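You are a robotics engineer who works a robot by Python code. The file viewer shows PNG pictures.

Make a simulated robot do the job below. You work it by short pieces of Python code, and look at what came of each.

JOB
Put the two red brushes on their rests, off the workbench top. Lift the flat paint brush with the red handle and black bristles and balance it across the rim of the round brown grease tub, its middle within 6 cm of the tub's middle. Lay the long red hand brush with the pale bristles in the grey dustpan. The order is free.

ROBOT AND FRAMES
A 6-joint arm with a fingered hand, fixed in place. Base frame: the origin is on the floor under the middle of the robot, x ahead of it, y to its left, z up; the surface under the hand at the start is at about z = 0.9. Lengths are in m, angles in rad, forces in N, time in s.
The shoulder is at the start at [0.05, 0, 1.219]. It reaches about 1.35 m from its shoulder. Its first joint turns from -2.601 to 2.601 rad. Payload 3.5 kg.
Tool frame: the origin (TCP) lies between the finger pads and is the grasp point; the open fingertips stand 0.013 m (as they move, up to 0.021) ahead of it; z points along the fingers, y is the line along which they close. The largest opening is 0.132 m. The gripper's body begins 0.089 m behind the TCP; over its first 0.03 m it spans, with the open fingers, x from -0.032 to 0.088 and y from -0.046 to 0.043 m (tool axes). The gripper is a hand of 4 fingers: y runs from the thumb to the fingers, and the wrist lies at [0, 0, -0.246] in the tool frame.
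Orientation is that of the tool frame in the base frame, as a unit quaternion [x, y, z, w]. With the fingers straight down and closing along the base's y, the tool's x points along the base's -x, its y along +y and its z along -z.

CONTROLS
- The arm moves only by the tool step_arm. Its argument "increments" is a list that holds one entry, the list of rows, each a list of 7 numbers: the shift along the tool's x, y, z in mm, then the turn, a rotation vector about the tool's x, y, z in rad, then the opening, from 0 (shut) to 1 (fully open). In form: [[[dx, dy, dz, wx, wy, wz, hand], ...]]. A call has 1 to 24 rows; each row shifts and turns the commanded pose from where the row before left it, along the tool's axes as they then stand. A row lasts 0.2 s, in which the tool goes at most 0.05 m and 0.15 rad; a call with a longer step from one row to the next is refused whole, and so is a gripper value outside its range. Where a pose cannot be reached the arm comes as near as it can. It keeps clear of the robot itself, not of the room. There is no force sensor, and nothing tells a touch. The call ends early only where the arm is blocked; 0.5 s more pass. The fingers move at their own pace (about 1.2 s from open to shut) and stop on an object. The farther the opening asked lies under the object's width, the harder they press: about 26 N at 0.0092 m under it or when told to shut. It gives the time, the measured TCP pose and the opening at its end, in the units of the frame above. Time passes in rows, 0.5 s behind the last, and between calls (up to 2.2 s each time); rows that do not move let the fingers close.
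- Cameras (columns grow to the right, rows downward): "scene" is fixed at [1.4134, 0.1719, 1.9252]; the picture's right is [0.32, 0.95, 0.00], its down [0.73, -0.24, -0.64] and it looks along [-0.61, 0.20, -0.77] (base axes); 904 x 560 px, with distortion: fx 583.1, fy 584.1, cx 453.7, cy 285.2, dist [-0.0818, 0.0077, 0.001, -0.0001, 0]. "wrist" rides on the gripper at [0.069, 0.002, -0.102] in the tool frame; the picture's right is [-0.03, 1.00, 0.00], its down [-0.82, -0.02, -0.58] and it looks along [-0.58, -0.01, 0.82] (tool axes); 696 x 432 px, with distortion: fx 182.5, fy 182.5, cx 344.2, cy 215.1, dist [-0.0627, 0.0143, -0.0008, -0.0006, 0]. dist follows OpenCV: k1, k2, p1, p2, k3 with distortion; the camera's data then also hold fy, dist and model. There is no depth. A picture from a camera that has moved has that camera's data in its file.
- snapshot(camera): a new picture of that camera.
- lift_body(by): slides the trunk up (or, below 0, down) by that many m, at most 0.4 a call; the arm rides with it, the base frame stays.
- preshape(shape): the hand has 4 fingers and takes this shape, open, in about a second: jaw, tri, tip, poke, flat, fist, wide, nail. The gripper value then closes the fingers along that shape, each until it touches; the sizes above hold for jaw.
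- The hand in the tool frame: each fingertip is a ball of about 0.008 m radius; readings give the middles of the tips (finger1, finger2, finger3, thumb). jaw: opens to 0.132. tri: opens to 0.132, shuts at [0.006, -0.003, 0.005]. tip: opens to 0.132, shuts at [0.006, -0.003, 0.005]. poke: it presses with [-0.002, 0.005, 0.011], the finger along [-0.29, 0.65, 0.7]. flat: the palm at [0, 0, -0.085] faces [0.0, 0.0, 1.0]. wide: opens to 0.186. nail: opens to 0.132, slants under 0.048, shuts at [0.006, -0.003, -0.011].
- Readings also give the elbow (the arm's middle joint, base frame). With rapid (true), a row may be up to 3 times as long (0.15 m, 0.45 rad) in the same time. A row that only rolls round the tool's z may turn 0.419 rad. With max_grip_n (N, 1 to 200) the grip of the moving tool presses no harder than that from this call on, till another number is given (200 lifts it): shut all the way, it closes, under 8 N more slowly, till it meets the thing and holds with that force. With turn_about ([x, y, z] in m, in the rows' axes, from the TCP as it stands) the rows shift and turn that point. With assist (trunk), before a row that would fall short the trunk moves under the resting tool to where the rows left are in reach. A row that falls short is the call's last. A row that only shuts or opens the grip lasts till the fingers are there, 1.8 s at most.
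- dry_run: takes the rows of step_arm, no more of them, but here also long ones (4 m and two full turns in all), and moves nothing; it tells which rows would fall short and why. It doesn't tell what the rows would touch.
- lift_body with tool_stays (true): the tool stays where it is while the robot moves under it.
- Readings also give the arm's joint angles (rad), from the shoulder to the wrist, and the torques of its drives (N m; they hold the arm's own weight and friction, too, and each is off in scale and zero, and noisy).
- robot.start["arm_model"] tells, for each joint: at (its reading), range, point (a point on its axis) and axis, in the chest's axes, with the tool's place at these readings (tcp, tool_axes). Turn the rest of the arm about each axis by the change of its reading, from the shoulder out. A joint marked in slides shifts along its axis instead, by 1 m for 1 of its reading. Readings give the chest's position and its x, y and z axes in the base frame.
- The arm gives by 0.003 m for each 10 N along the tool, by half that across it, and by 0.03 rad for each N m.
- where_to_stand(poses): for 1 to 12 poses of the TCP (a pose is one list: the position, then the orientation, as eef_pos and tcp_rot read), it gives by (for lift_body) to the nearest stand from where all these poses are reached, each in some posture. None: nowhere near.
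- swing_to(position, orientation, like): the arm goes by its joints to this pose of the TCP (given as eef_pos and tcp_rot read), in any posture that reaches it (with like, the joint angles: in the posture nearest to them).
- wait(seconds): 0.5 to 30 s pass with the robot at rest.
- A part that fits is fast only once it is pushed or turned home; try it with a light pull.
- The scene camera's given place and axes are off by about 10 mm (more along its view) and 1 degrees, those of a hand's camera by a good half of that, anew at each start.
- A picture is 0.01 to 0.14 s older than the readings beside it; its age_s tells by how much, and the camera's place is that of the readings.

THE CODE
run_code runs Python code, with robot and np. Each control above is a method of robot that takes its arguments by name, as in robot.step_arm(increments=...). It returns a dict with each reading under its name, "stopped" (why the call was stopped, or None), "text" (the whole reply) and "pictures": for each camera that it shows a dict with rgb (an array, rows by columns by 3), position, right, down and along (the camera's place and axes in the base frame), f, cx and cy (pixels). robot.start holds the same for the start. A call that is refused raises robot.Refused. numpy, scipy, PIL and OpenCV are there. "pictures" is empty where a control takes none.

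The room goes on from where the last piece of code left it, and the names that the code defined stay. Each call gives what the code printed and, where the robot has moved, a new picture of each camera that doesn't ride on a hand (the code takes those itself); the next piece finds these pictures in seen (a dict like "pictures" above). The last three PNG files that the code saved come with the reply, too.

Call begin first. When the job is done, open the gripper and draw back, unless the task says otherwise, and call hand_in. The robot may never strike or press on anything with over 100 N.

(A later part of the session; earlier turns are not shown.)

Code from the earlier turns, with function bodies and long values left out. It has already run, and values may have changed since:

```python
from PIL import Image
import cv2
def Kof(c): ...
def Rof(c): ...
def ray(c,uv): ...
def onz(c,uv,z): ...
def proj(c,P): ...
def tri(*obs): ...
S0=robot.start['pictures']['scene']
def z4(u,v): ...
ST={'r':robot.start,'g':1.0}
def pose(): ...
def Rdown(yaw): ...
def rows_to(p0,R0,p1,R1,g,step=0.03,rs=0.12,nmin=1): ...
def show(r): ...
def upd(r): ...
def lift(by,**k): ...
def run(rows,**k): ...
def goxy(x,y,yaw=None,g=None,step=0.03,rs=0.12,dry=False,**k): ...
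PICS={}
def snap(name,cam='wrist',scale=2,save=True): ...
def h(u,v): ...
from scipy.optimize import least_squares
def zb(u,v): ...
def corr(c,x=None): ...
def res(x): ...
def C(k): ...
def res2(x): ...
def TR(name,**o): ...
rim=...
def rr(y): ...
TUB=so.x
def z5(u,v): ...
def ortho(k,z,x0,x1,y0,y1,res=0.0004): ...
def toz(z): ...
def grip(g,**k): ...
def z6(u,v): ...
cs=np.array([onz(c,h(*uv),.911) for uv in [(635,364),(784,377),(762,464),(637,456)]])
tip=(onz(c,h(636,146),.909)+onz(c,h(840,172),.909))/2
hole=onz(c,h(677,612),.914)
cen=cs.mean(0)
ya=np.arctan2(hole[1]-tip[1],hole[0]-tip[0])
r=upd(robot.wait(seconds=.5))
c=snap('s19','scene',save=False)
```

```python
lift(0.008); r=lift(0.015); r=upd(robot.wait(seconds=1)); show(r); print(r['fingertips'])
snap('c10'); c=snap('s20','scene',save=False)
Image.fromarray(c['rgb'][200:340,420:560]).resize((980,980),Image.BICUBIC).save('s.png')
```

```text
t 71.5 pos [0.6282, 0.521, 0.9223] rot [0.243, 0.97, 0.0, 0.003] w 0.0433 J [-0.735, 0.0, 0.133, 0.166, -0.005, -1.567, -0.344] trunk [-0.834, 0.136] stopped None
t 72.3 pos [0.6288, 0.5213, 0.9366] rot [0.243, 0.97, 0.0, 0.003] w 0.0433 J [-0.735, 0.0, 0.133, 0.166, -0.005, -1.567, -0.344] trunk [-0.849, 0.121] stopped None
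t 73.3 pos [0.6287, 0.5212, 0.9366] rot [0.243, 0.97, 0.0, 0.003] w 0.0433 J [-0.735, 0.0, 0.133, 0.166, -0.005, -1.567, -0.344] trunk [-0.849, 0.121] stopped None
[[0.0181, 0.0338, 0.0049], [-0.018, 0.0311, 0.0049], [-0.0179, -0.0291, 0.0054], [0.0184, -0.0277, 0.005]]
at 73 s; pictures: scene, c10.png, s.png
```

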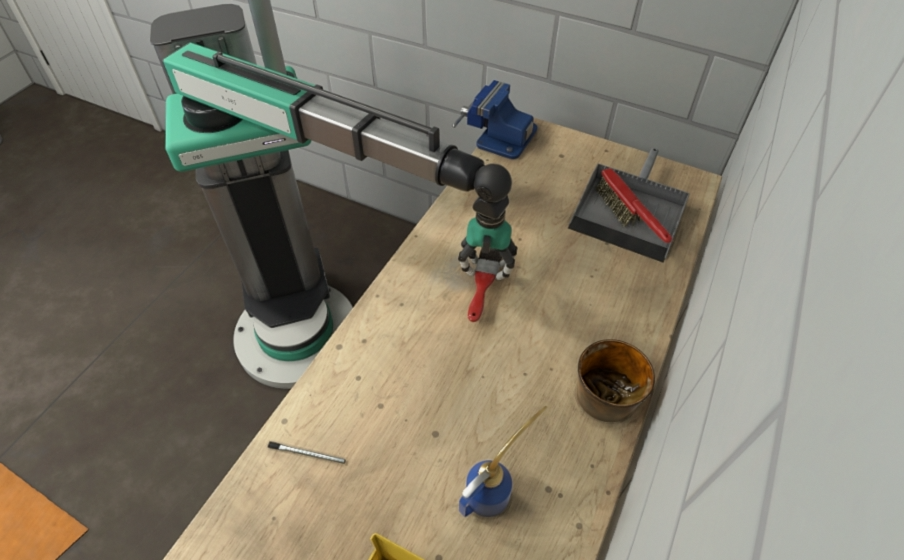

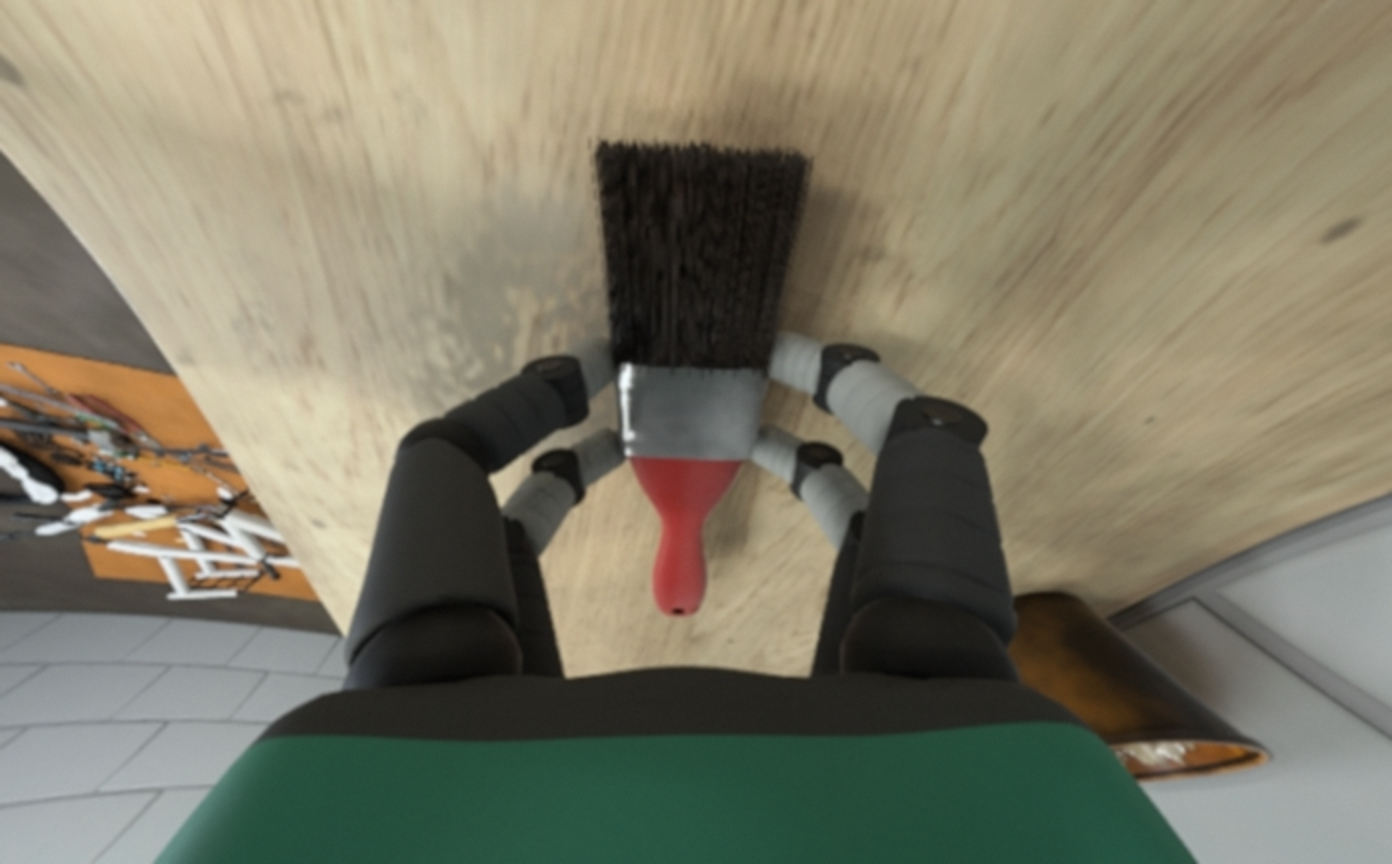

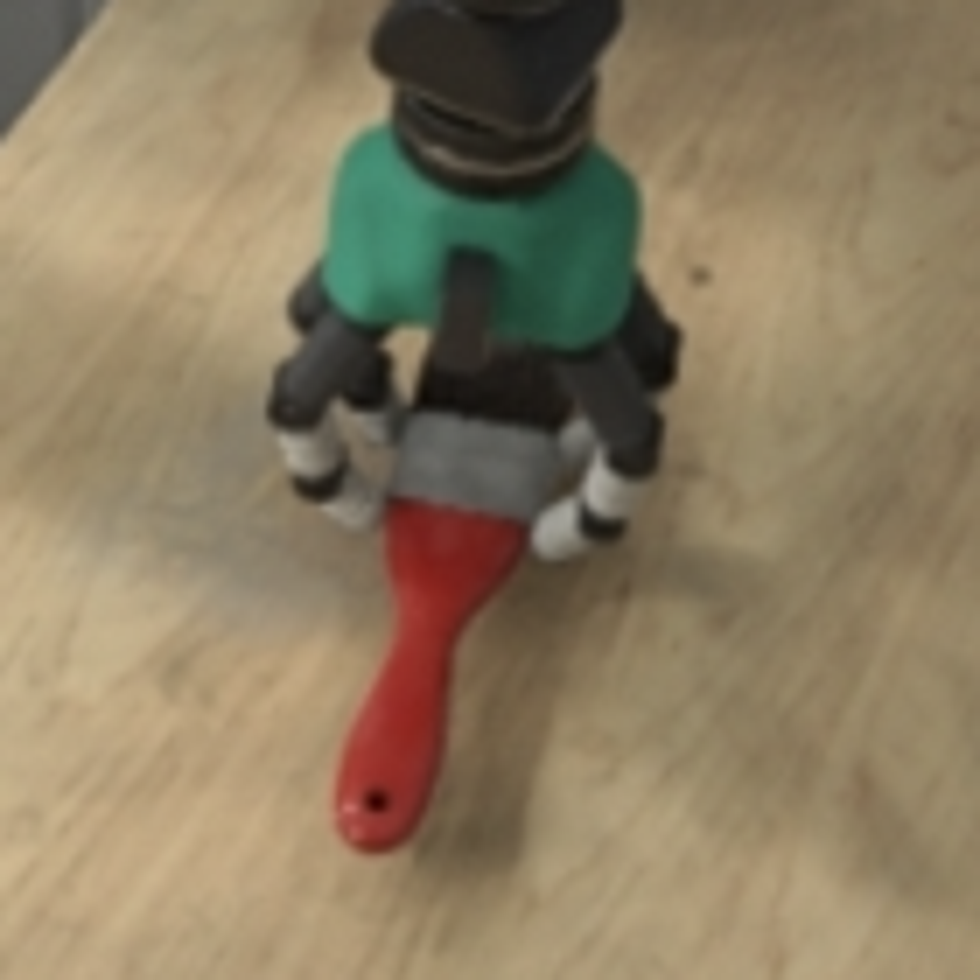

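```python
c=C('c9'); p9,R9=PICS['c9']['tcp']
tip=(onz(c,h(596,143),.909)+onz(c,h(812,155),.909))/2; end=onz(c,h(678,615),.909); hole=onz(c,h(678,610),.914)
tipT=R9.inv().apply(tip-p9); endT=R9.inv().apply(end-p9); print(tipT,endT,R9.inv().apply(hole-p9))
W=TR('wall T',a7=h(667,546),a6=h(755,622),a8=h(777,644)); print(W[:2]@[.7071,.7071])
W=TR('wall T2',a4=h(795,562),a5=h(527,545),a3=h(1060,530),c4=h(1135,637),a2=h(1145,530)); print(W[:2]@[.7071,.7071])
toz(1.045)
goxy(.80,.62,0.0,step=.02,rs=.06); upd(robot.wait(seconds=.5)); snap('d1')
```

```text
[0.0762 0.0081 0.0049] [-0.1434 -0.0083  0.0061] [-0.128  -0.0075  0.001 ]
wall T [0.6715 1.0949 0.9042] [0.0035, 0.002, 0.0025]
1.249039375970799
wall T2 [0.9851 0.7729 0.9118] [0.002, 0.0015, 0.002, 0.0002, 0.0047]
1.243064884676365
t 74.9 pos [0.628, 0.5213, 1.0472] rot [0.243, 0.97, 0.0, 0.003] w 0.0433 J [-0.735, 0.0, 0.134, 0.166, -0.005, -1.567, -0.346] trunk [-0.957, 0.013] stopped None
t 77.5 pos [0.8005, 0.6187, 1.0445] rot [0.002, 1.0, -0.001, -0.002] w 0.0433 J [-0.689, 0.0, 0.232, 0.262, 0.0, -1.574, -0.876] trunk [-0.957, 0.013] stopped None
at 78 s; pictures: scene, d1.png
```

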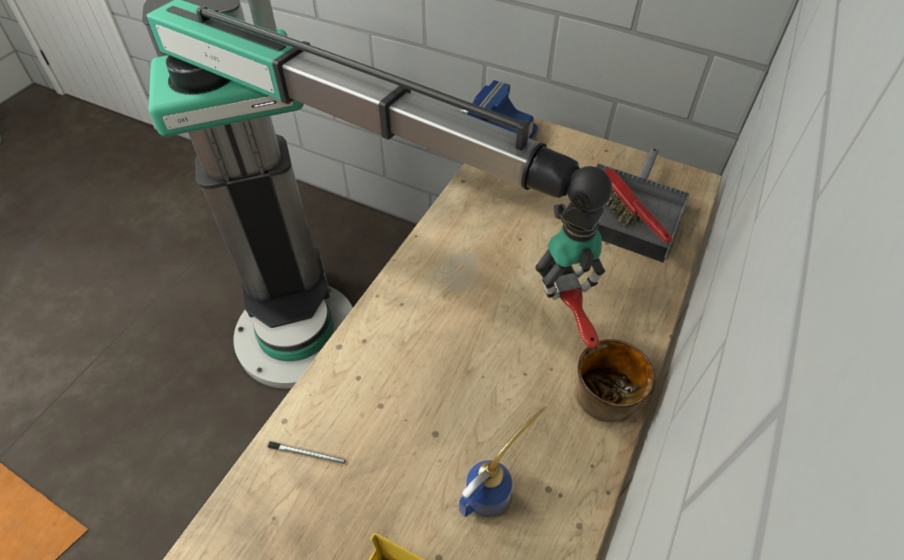

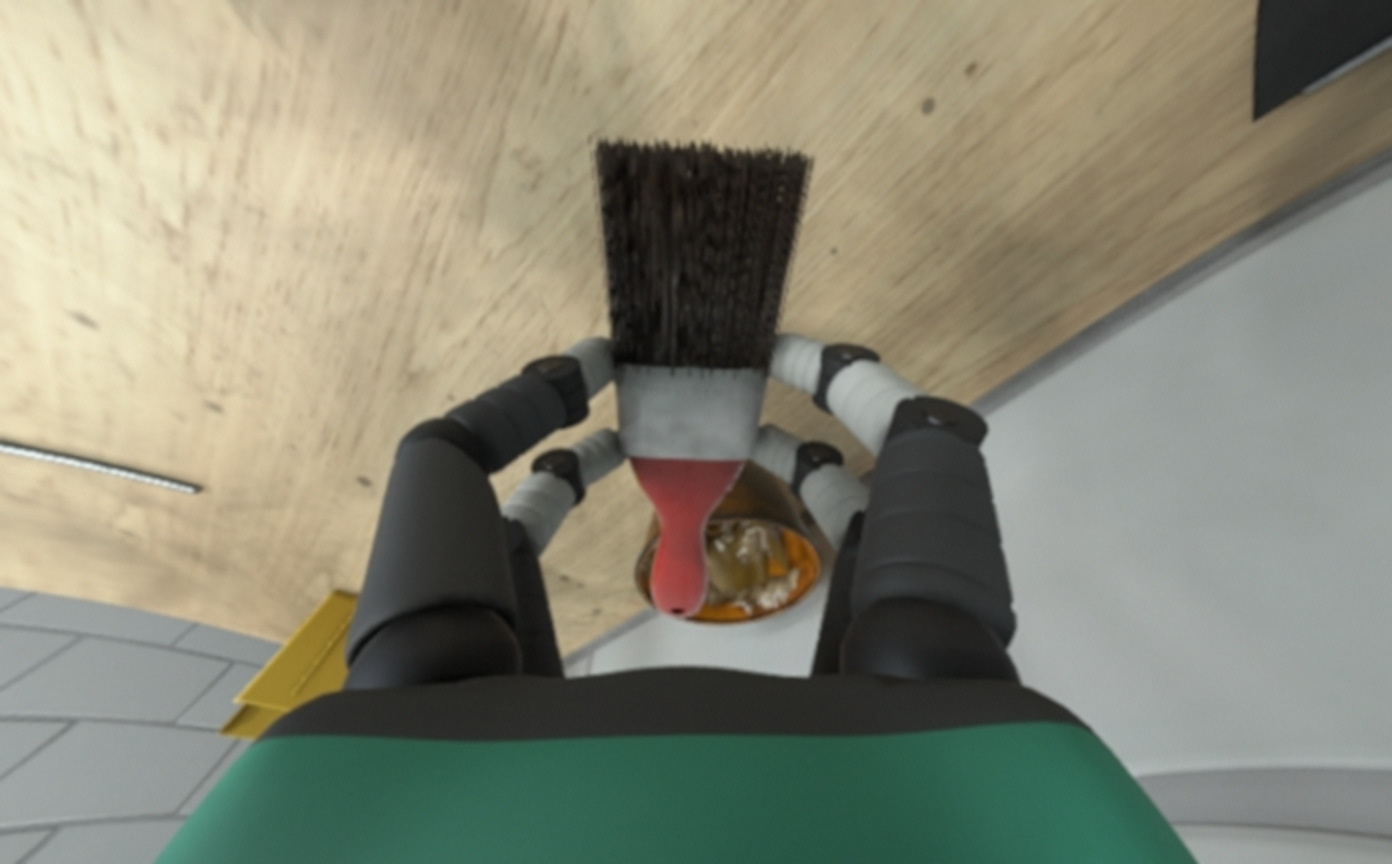

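```python
goxy(.88,.645,-0.025,step=.015); upd(robot.wait(seconds=.5)); snap('d2')
goxy(.942,.649,-0.025,dry=True,step=.012)
goxy(.942,.649,-0.025,step=.012); upd(robot.wait(seconds=.5)); snap('d3')
c=snap('s21','scene',save=False)
Image.fromarray(c['rgb'][280:440,540:700]).resize((960,960),Image.BICUBIC).save('s.png')
```

```text
t 79.8 pos [0.8802, 0.6455, 1.0451] rot [0.012, 1.0, -0.002, 0.002] w 0.0433 J [-0.661, 0.0, 0.271, 0.3, -0.005, -1.571, -0.887] trunk [-0.957, 0.013] stopped None
every row is in reach
fingertips at the last pose, as now bent (base frame): [[0.925, 0.684, 1.041], [0.961, 0.68, 1.041], [0.959, 0.619, 1.041], [0.923, 0.622, 1.041]]
t 82.0 pos [0.9434, 0.6511, 1.0458] rot [0.011, 1.0, 0.004, -0.003] w 0.0434 J [-0.627, 0.0, 0.305, 0.318, 0.009, -1.571, -0.922] trunk [-0.957, 0.013] stopped None
at 82 s; pictures: scene, d2.png, d3.png, s.png
```

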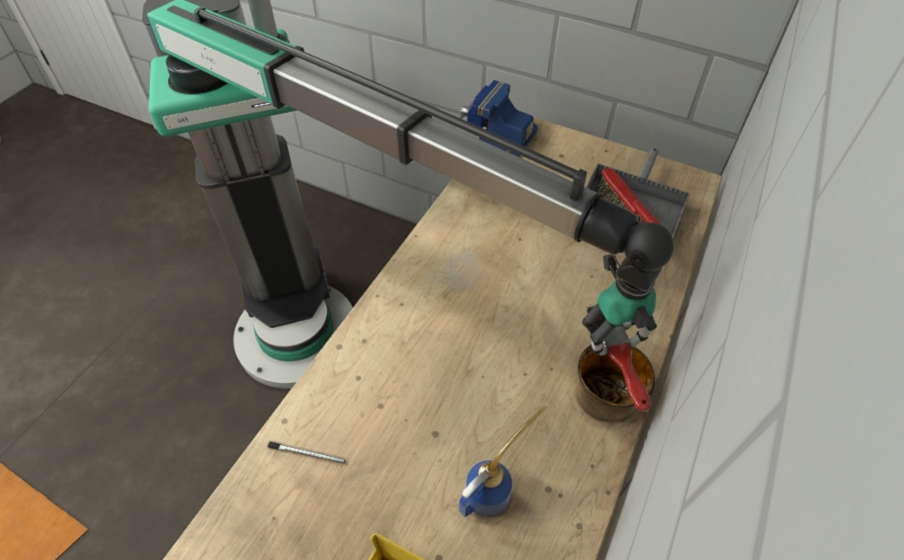

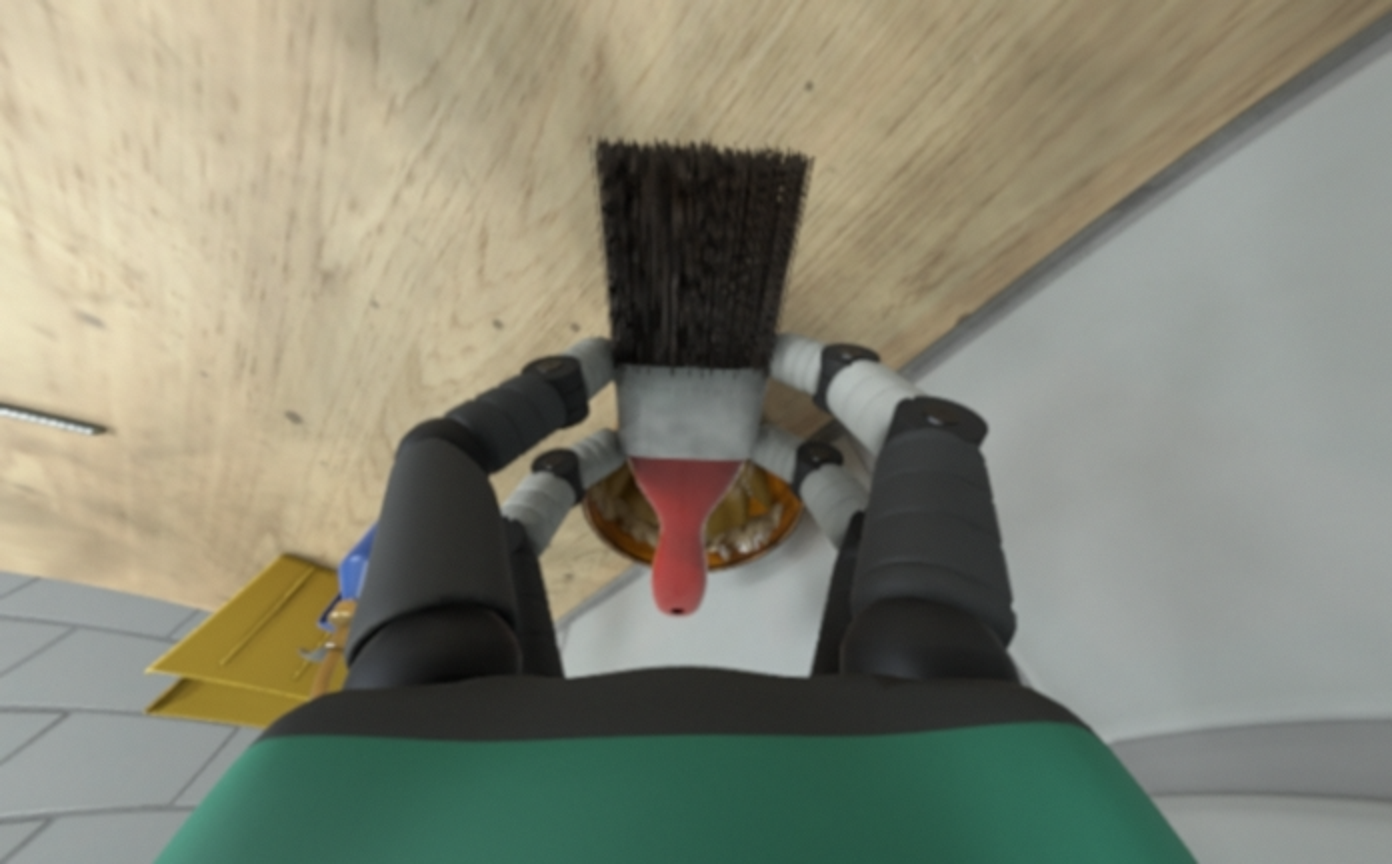

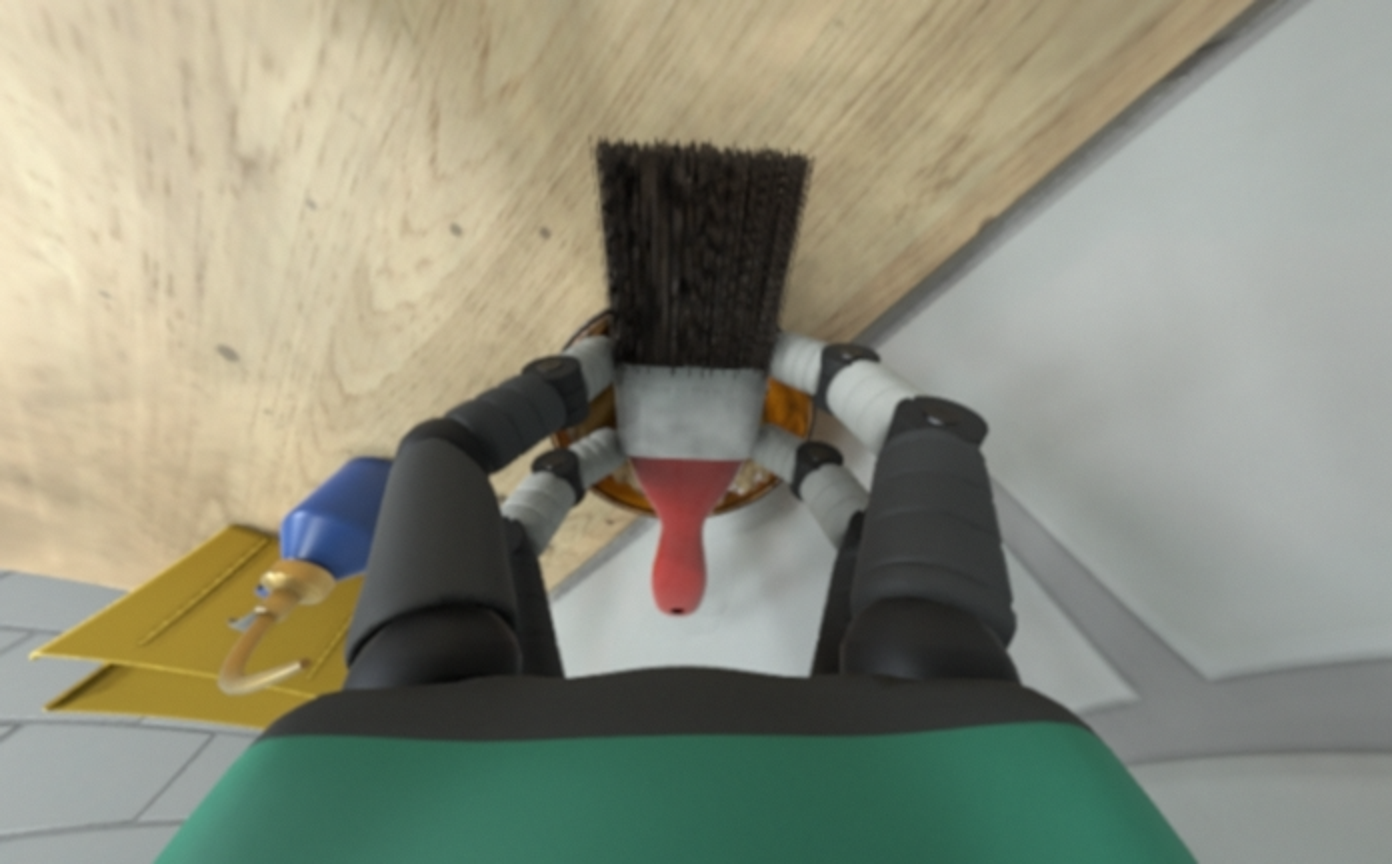

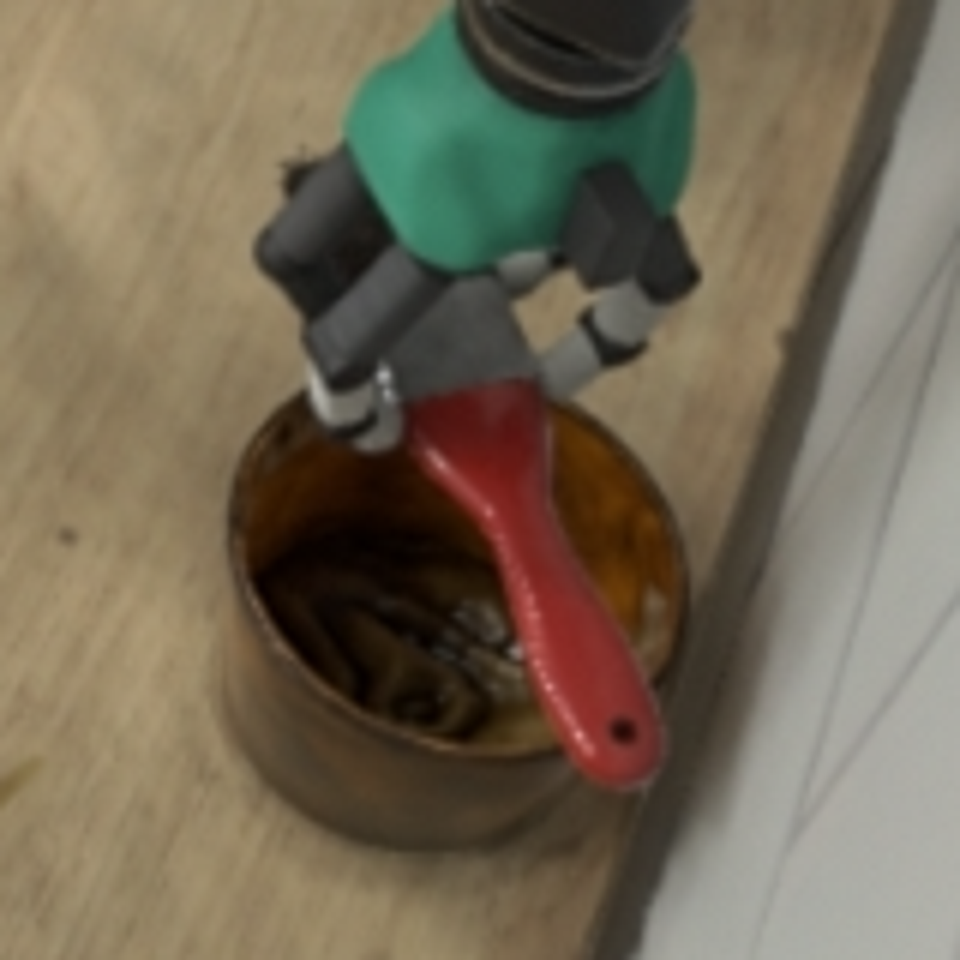

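```python
rim['d1']=[h(*q) for q in [(636,570),(720,519),(770,520),(805,537),(820,568),(800,604),(760,620),(720,624)]]
rim['d2']=[h(*q) for q in [(584,505),(602,538),(640,563),(730,567),(780,543),(802,510)]]
rim['d3']=[h(*q) for q in [(600,315),(575,338),(552,440),(600,494),(640,513),(730,511),(770,490),(815,420)]]
so=least_squares(rr,TUB,diff_step=1e-4); TUB=so.x; print('tub',TUB,so.fun.round(1))
p,R=pose(); tip=p+R.apply(tipT); end=p+R.apply(endT); u=(end-tip)[:2]; L=np.linalg.norm(u); u/=L
print('tub centre along brush',(TUB[:2]-tip[:2])@u,'of',L,'lateral',(TUB[:2]-tip[:2])@[-u[1],u[0]], tip,end)
toz(1.018); upd(robot.wait(seconds=.5)); show(ST['r']); print(ST['r']['joint torques']); snap('d4')
c=snap('s22','scene',save=False)
Image.fromarray(c['rgb'][280:440,540:700]).resize((960,960),Image.BICUBIC).save('s.png')
```

```text
tub [0.9845 0.6473 0.9903 0.0707] [0.1 0.9 0.7 0.5 0.2 0.8 0.7 0.2 0.4 0.7 0.7 0.6 0.1 0.7 0.7 1.1 0.3 0.9
 0.5 0.6 1.3 0.4 0.6 0.5 0.2 0.1 1.4 1.5 0.5 1.1 0.1 0.2 0.5 0.4 0.  1.1
 1.6 0.8 0.2 0.1 0.5 0.1 0.7 0.4 0.5 0.6 0.7 0.4 0.2 1.5 0.8 0.4 0.3 0.9]
tub centre along brush 0.11812726817938944 of 0.2202080284889049 lateral -0.0023007347910264033 [0.8671 0.6612 1.0411] [1.0863 0.6395 1.0393]
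t 83.5 pos [0.9431, 0.6493, 1.0195] rot [0.012, 1.0, 0.003, -0.002] w 0.0434 J [-0.628, 0.0, 0.305, 0.318, 0.007, -1.571, -0.922] trunk [-0.929, 0.041] stopped None
t 84.0 pos [0.9432, 0.6493, 1.0194] rot [0.012, 1.0, 0.003, -0.002] w 0.0434 J [-0.628, 0.0, 0.305, 0.318, 0.007, -1.571, -0.922] trunk [-0.929, 0.041] stopped None
[0.09, 0.03, 0.3, 0.01, 0.02, -0.04, -0.02]
at 84 s; pictures: scene, d4.png, s.png
```

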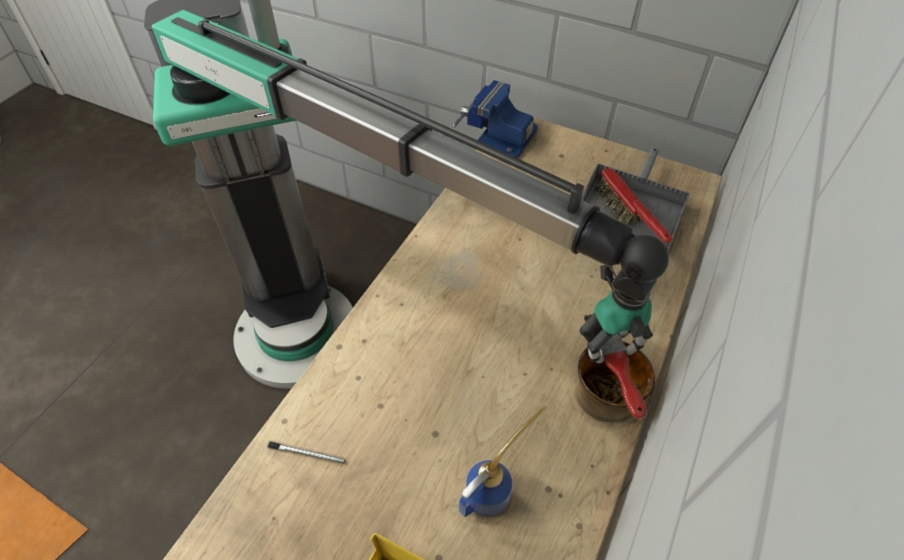

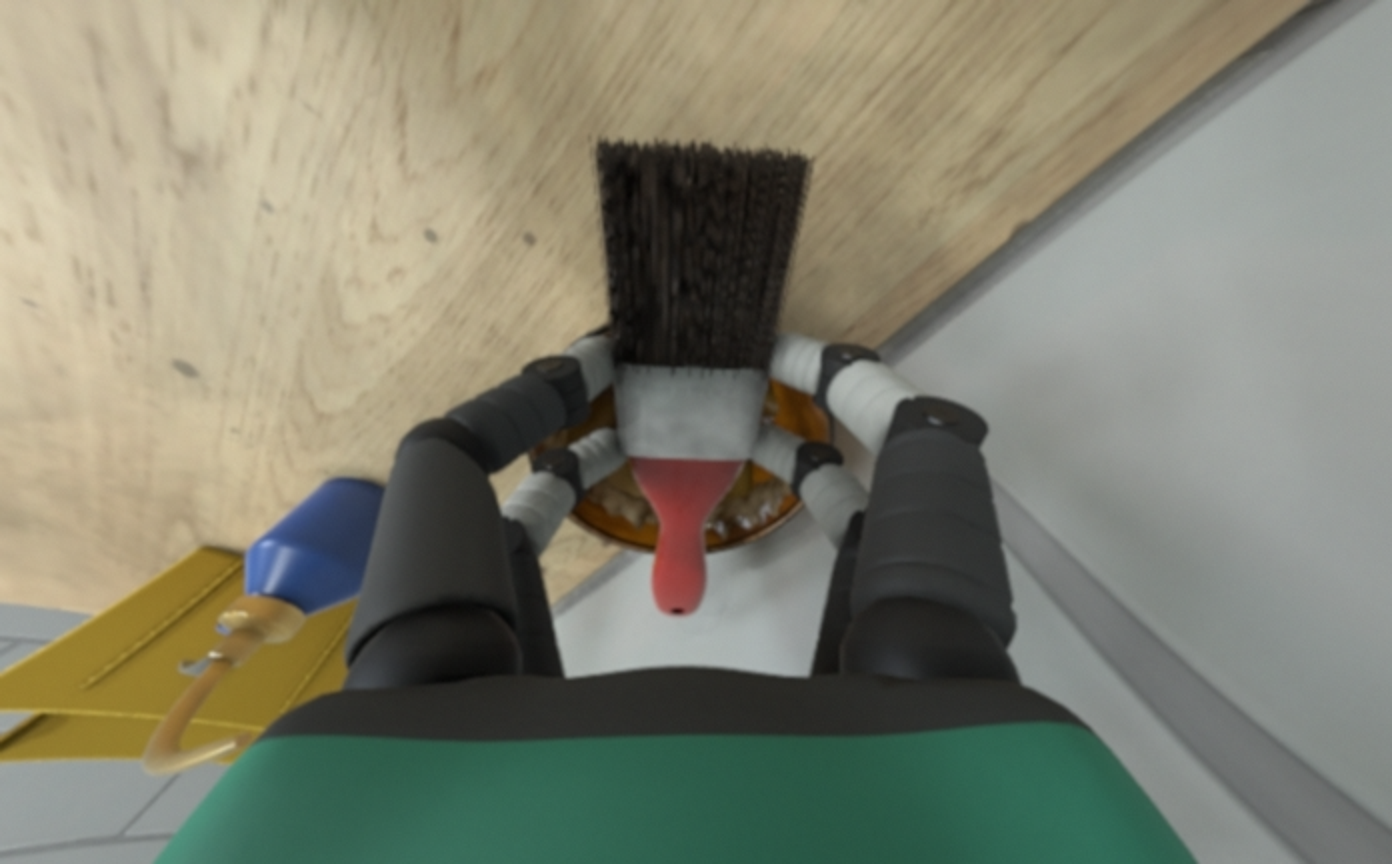

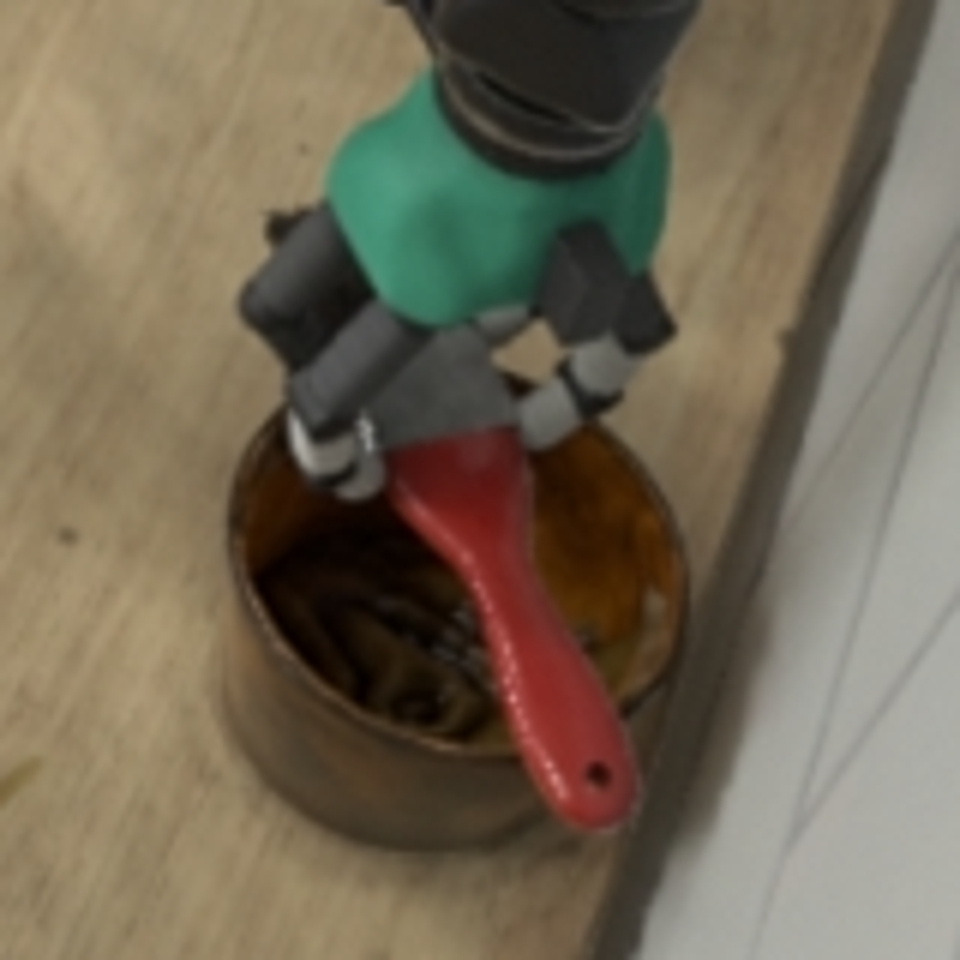

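```python
def redmask(c):
    a=c['rgb'].astype(float)[225:315,305:380]; m=np.clip((a[...,0]-1.35*a[...,1])/25,0,1)*(a[...,2]>0.6*a[...,1]); return m
def endrow(c):
    a=c['rgb'].astype(float)[296:316,335:344].mean(1); s=(a[:,0]-a[:,1])/(a[:,0]+a[:,1]); s=np.clip((s-0.05)/0.15,0,1); return 296+s.sum()
print(endrow(PICS['d3']),endrow(PICS['d4']),endrow(PICS['d2']))
e0=endrow(PICS['d4'])
for i,d in enumerate([.006,.002,.002,.002,.002]):
    upd(robot.lift_body(by=-d)); r=upd(robot.wait(seconds=.5)); c=snap('e%d'%i,save=False)
    tq=r['joint torques']; print(r['eef_pos'],r['trunk travel left (down, up)'],tq,r['width'],round(endrow(c),2))
    if abs(tq[5]+0.04)>0.08 or abs(tq[4]-0.02)>0.08 or abs(endrow(c)-e0)>0.6: print('touch'); break
snap('d5'); c=snap('s23','scene',save=False)
Image.fromarray(c['rgb'][280:440,540:700]).resize((960,960),Image.BICUBIC).save('s.png')
```

```text
307.26276428583805 307.32485008044466 307.38229755178907
[0.9421, 0.6499, 1.0117] [-0.923, 0.047] [0.21, 0.04, 0.02, 0.17, 0.02, -0.03, -0.01] 0.0433 307.35
[0.9427, 0.6499, 1.0101] [-0.921, 0.049] [0.05, 0.03, 0.05, 0.0, 0.01, -0.03, -0.02] 0.0433 307.35
[0.9422, 0.6502, 1.0079] [-0.919, 0.051] [0.14, 0.03, -0.02, 0.22, 0.06, -0.08, -0.03] 0.043 308.3
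touch
at 88 s; pictures: scene, d5.png, s.png
```

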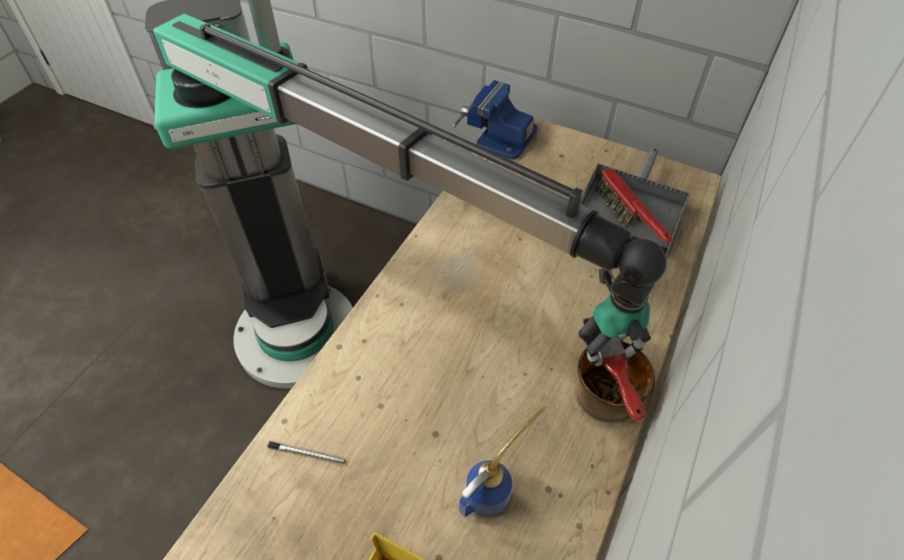

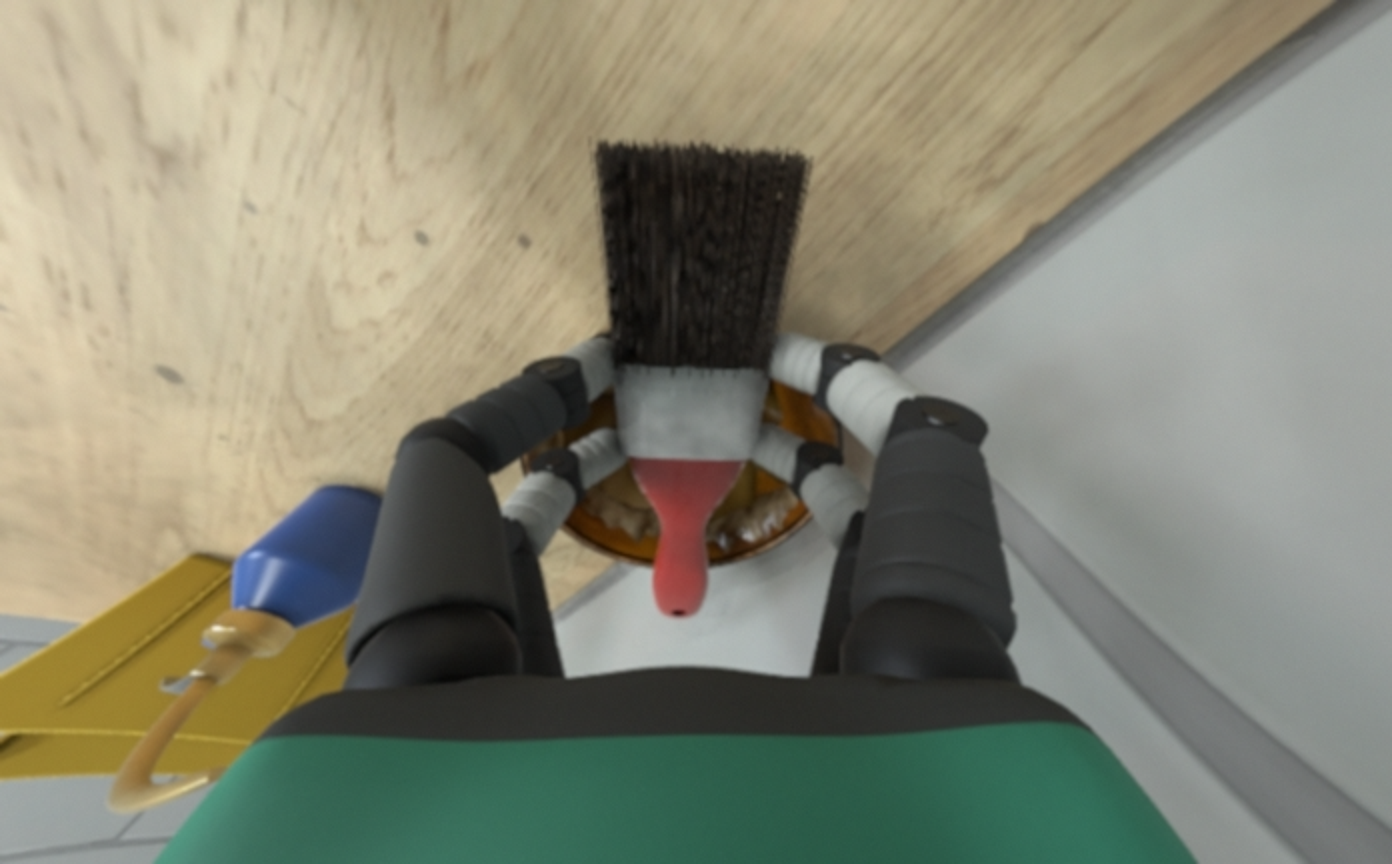

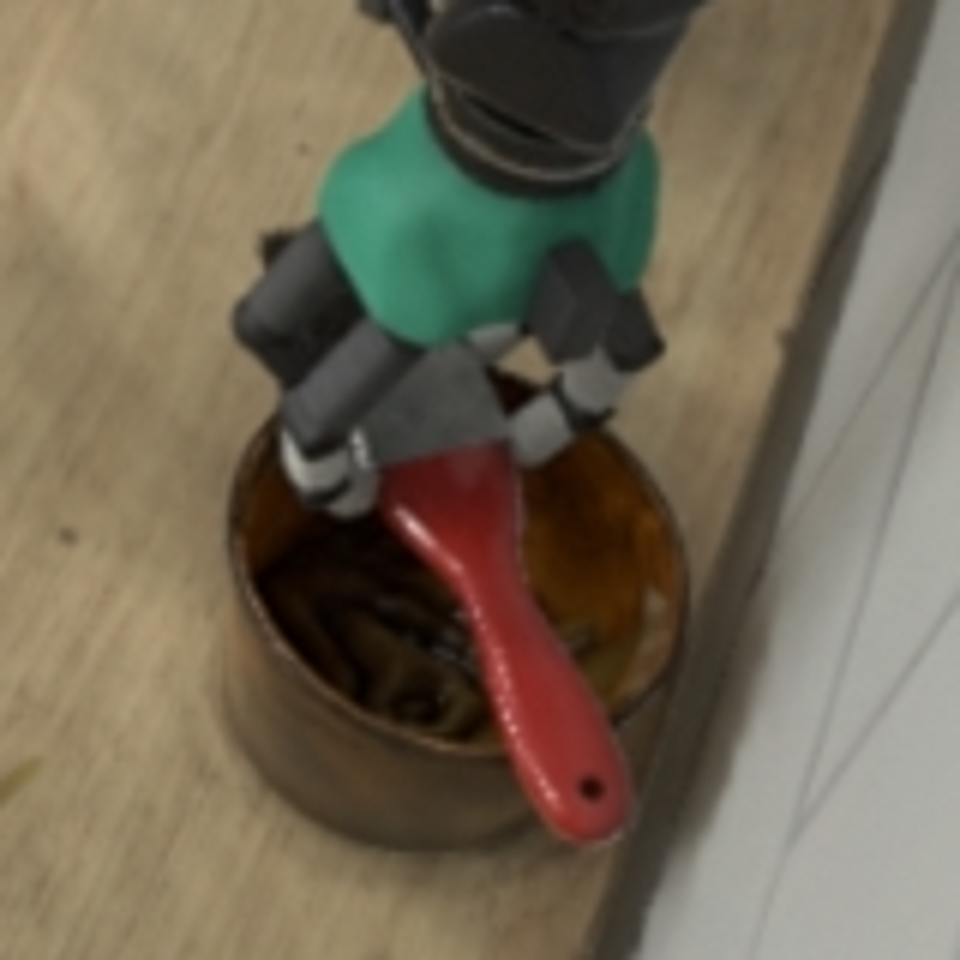

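```python
run([[0,0,0,0,0,0,g] for g in [.28,.32,.35,.38,.41,.44,.47,.5]]); ST['g']=.5
r=upd(robot.wait(seconds=1)); print(r['fingertips'],r['joint torques'])
snap('d6'); c=snap('s24','scene',save=False)
Image.fromarray(c['rgb'][280:440,540:700]).resize((960,960),Image.BICUBIC).save('s.png')
```

```text
t 90.1 pos [0.9429, 0.65, 1.0072] rot [0.012, 1.0, 0.003, -0.001] w 0.0654 J [-0.627, 0.0, 0.305, 0.318, 0.007, -1.571, -0.922] trunk [-0.919, 0.051] stopped None
[[0.0175, 0.0416, 0.0057], [-0.0177, 0.0409, 0.0047], [-0.0185, -0.0398, 0.004], [0.0185, -0.0406, 0.0045]] [0.06, 0.03, 0.32, 0.17, 0.02, -0.04, -0.03]
at 91 s; pictures: scene, d6.png, s.png
```

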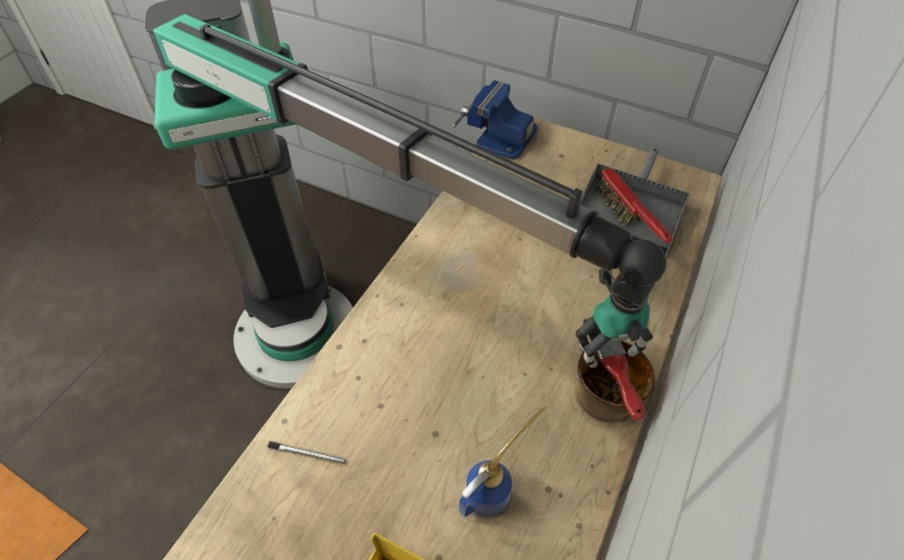

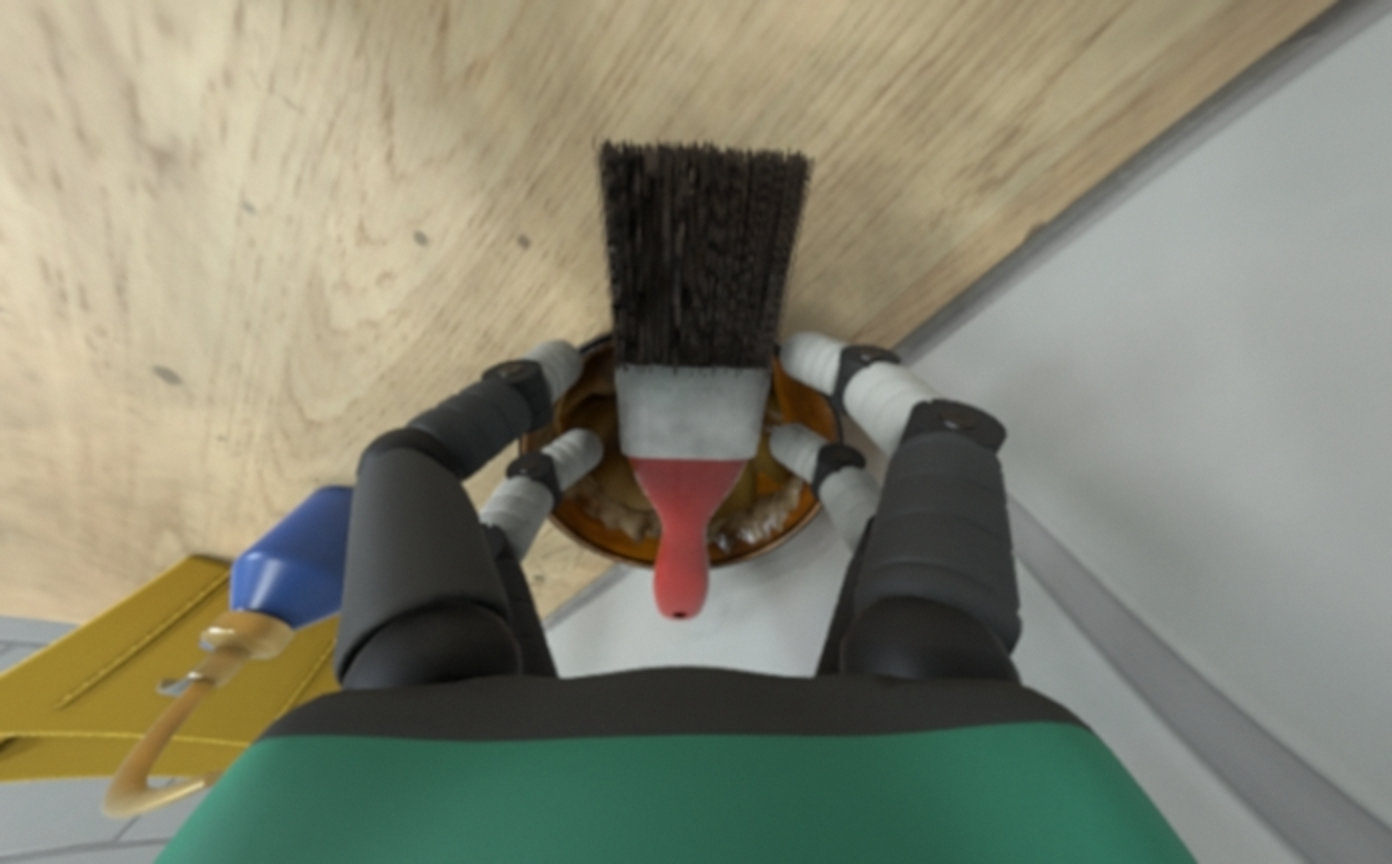

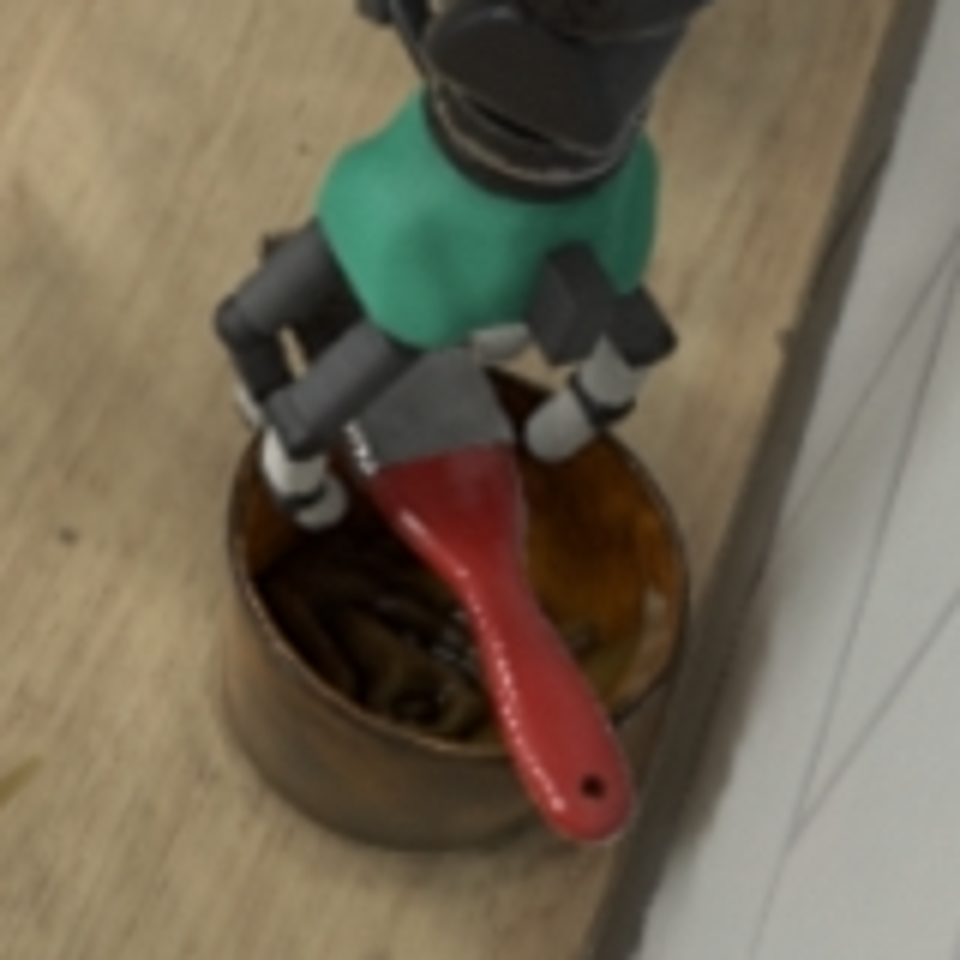

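```python
lift(0.012); toz(1.053); upd(robot.wait(seconds=.5)); snap('f1')
goxy(.80,.56,0.2,step=.02); upd(robot.wait(seconds=.5)); snap('f2',save=False)
goxy(.66,.36,0.4,g=1.0)
upd(robot.wait(seconds=5))
c=snap('s25','scene',save=False)
Image.fromarray(c['rgb'][130:440,420:740]).resize((1280,1240),Image.LANCZOS).save('s.png')
d=np.abs(cv2.GaussianBlur(c['rgb'].astype('f4'),(3,3),0)-cv2.GaussianBlur(S0['rgb'].astype('f4'),(3,3),0)).max(2)
Image.fromarray(np.clip(d*4,0,255).astype('u1')).save('d.png')
```

```text
t 92.0 pos [0.9434, 0.6492, 1.0196] rot [0.012, 1.0, 0.003, -0.001] w 0.0655 J [-0.627, 0.0, 0.305, 0.318, 0.007, -1.571, -0.922] trunk [-0.931, 0.039] stopped None
t 93.0 pos [0.9436, 0.6502, 1.053] rot [0.012, 1.0, 0.003, -0.001] w 0.0655 J [-0.627, 0.0, 0.305, 0.318, 0.007, -1.571, -0.922] trunk [-0.965, 0.005] stopped None
t 96.2 pos [0.8, 0.5586, 1.0528] rot [-0.098, 0.995, -0.001, 0.0] w 0.0655 J [-0.642, 0.0, 0.222, 0.234, -0.002, -1.573, -1.127] trunk [-0.965, 0.005] stopped None
t 99.1 pos [0.6596, 0.3598, 1.053] rot [-0.2, 0.98, 0.0, -0.002] w 0.1309 J [-0.532, 0.0, 0.108, 0.12, 0.002, -1.574, -1.442] trunk [-0.965, 0.005] stopped None
at 104 s; pictures: scene, f1.png, s.png, d.png
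```

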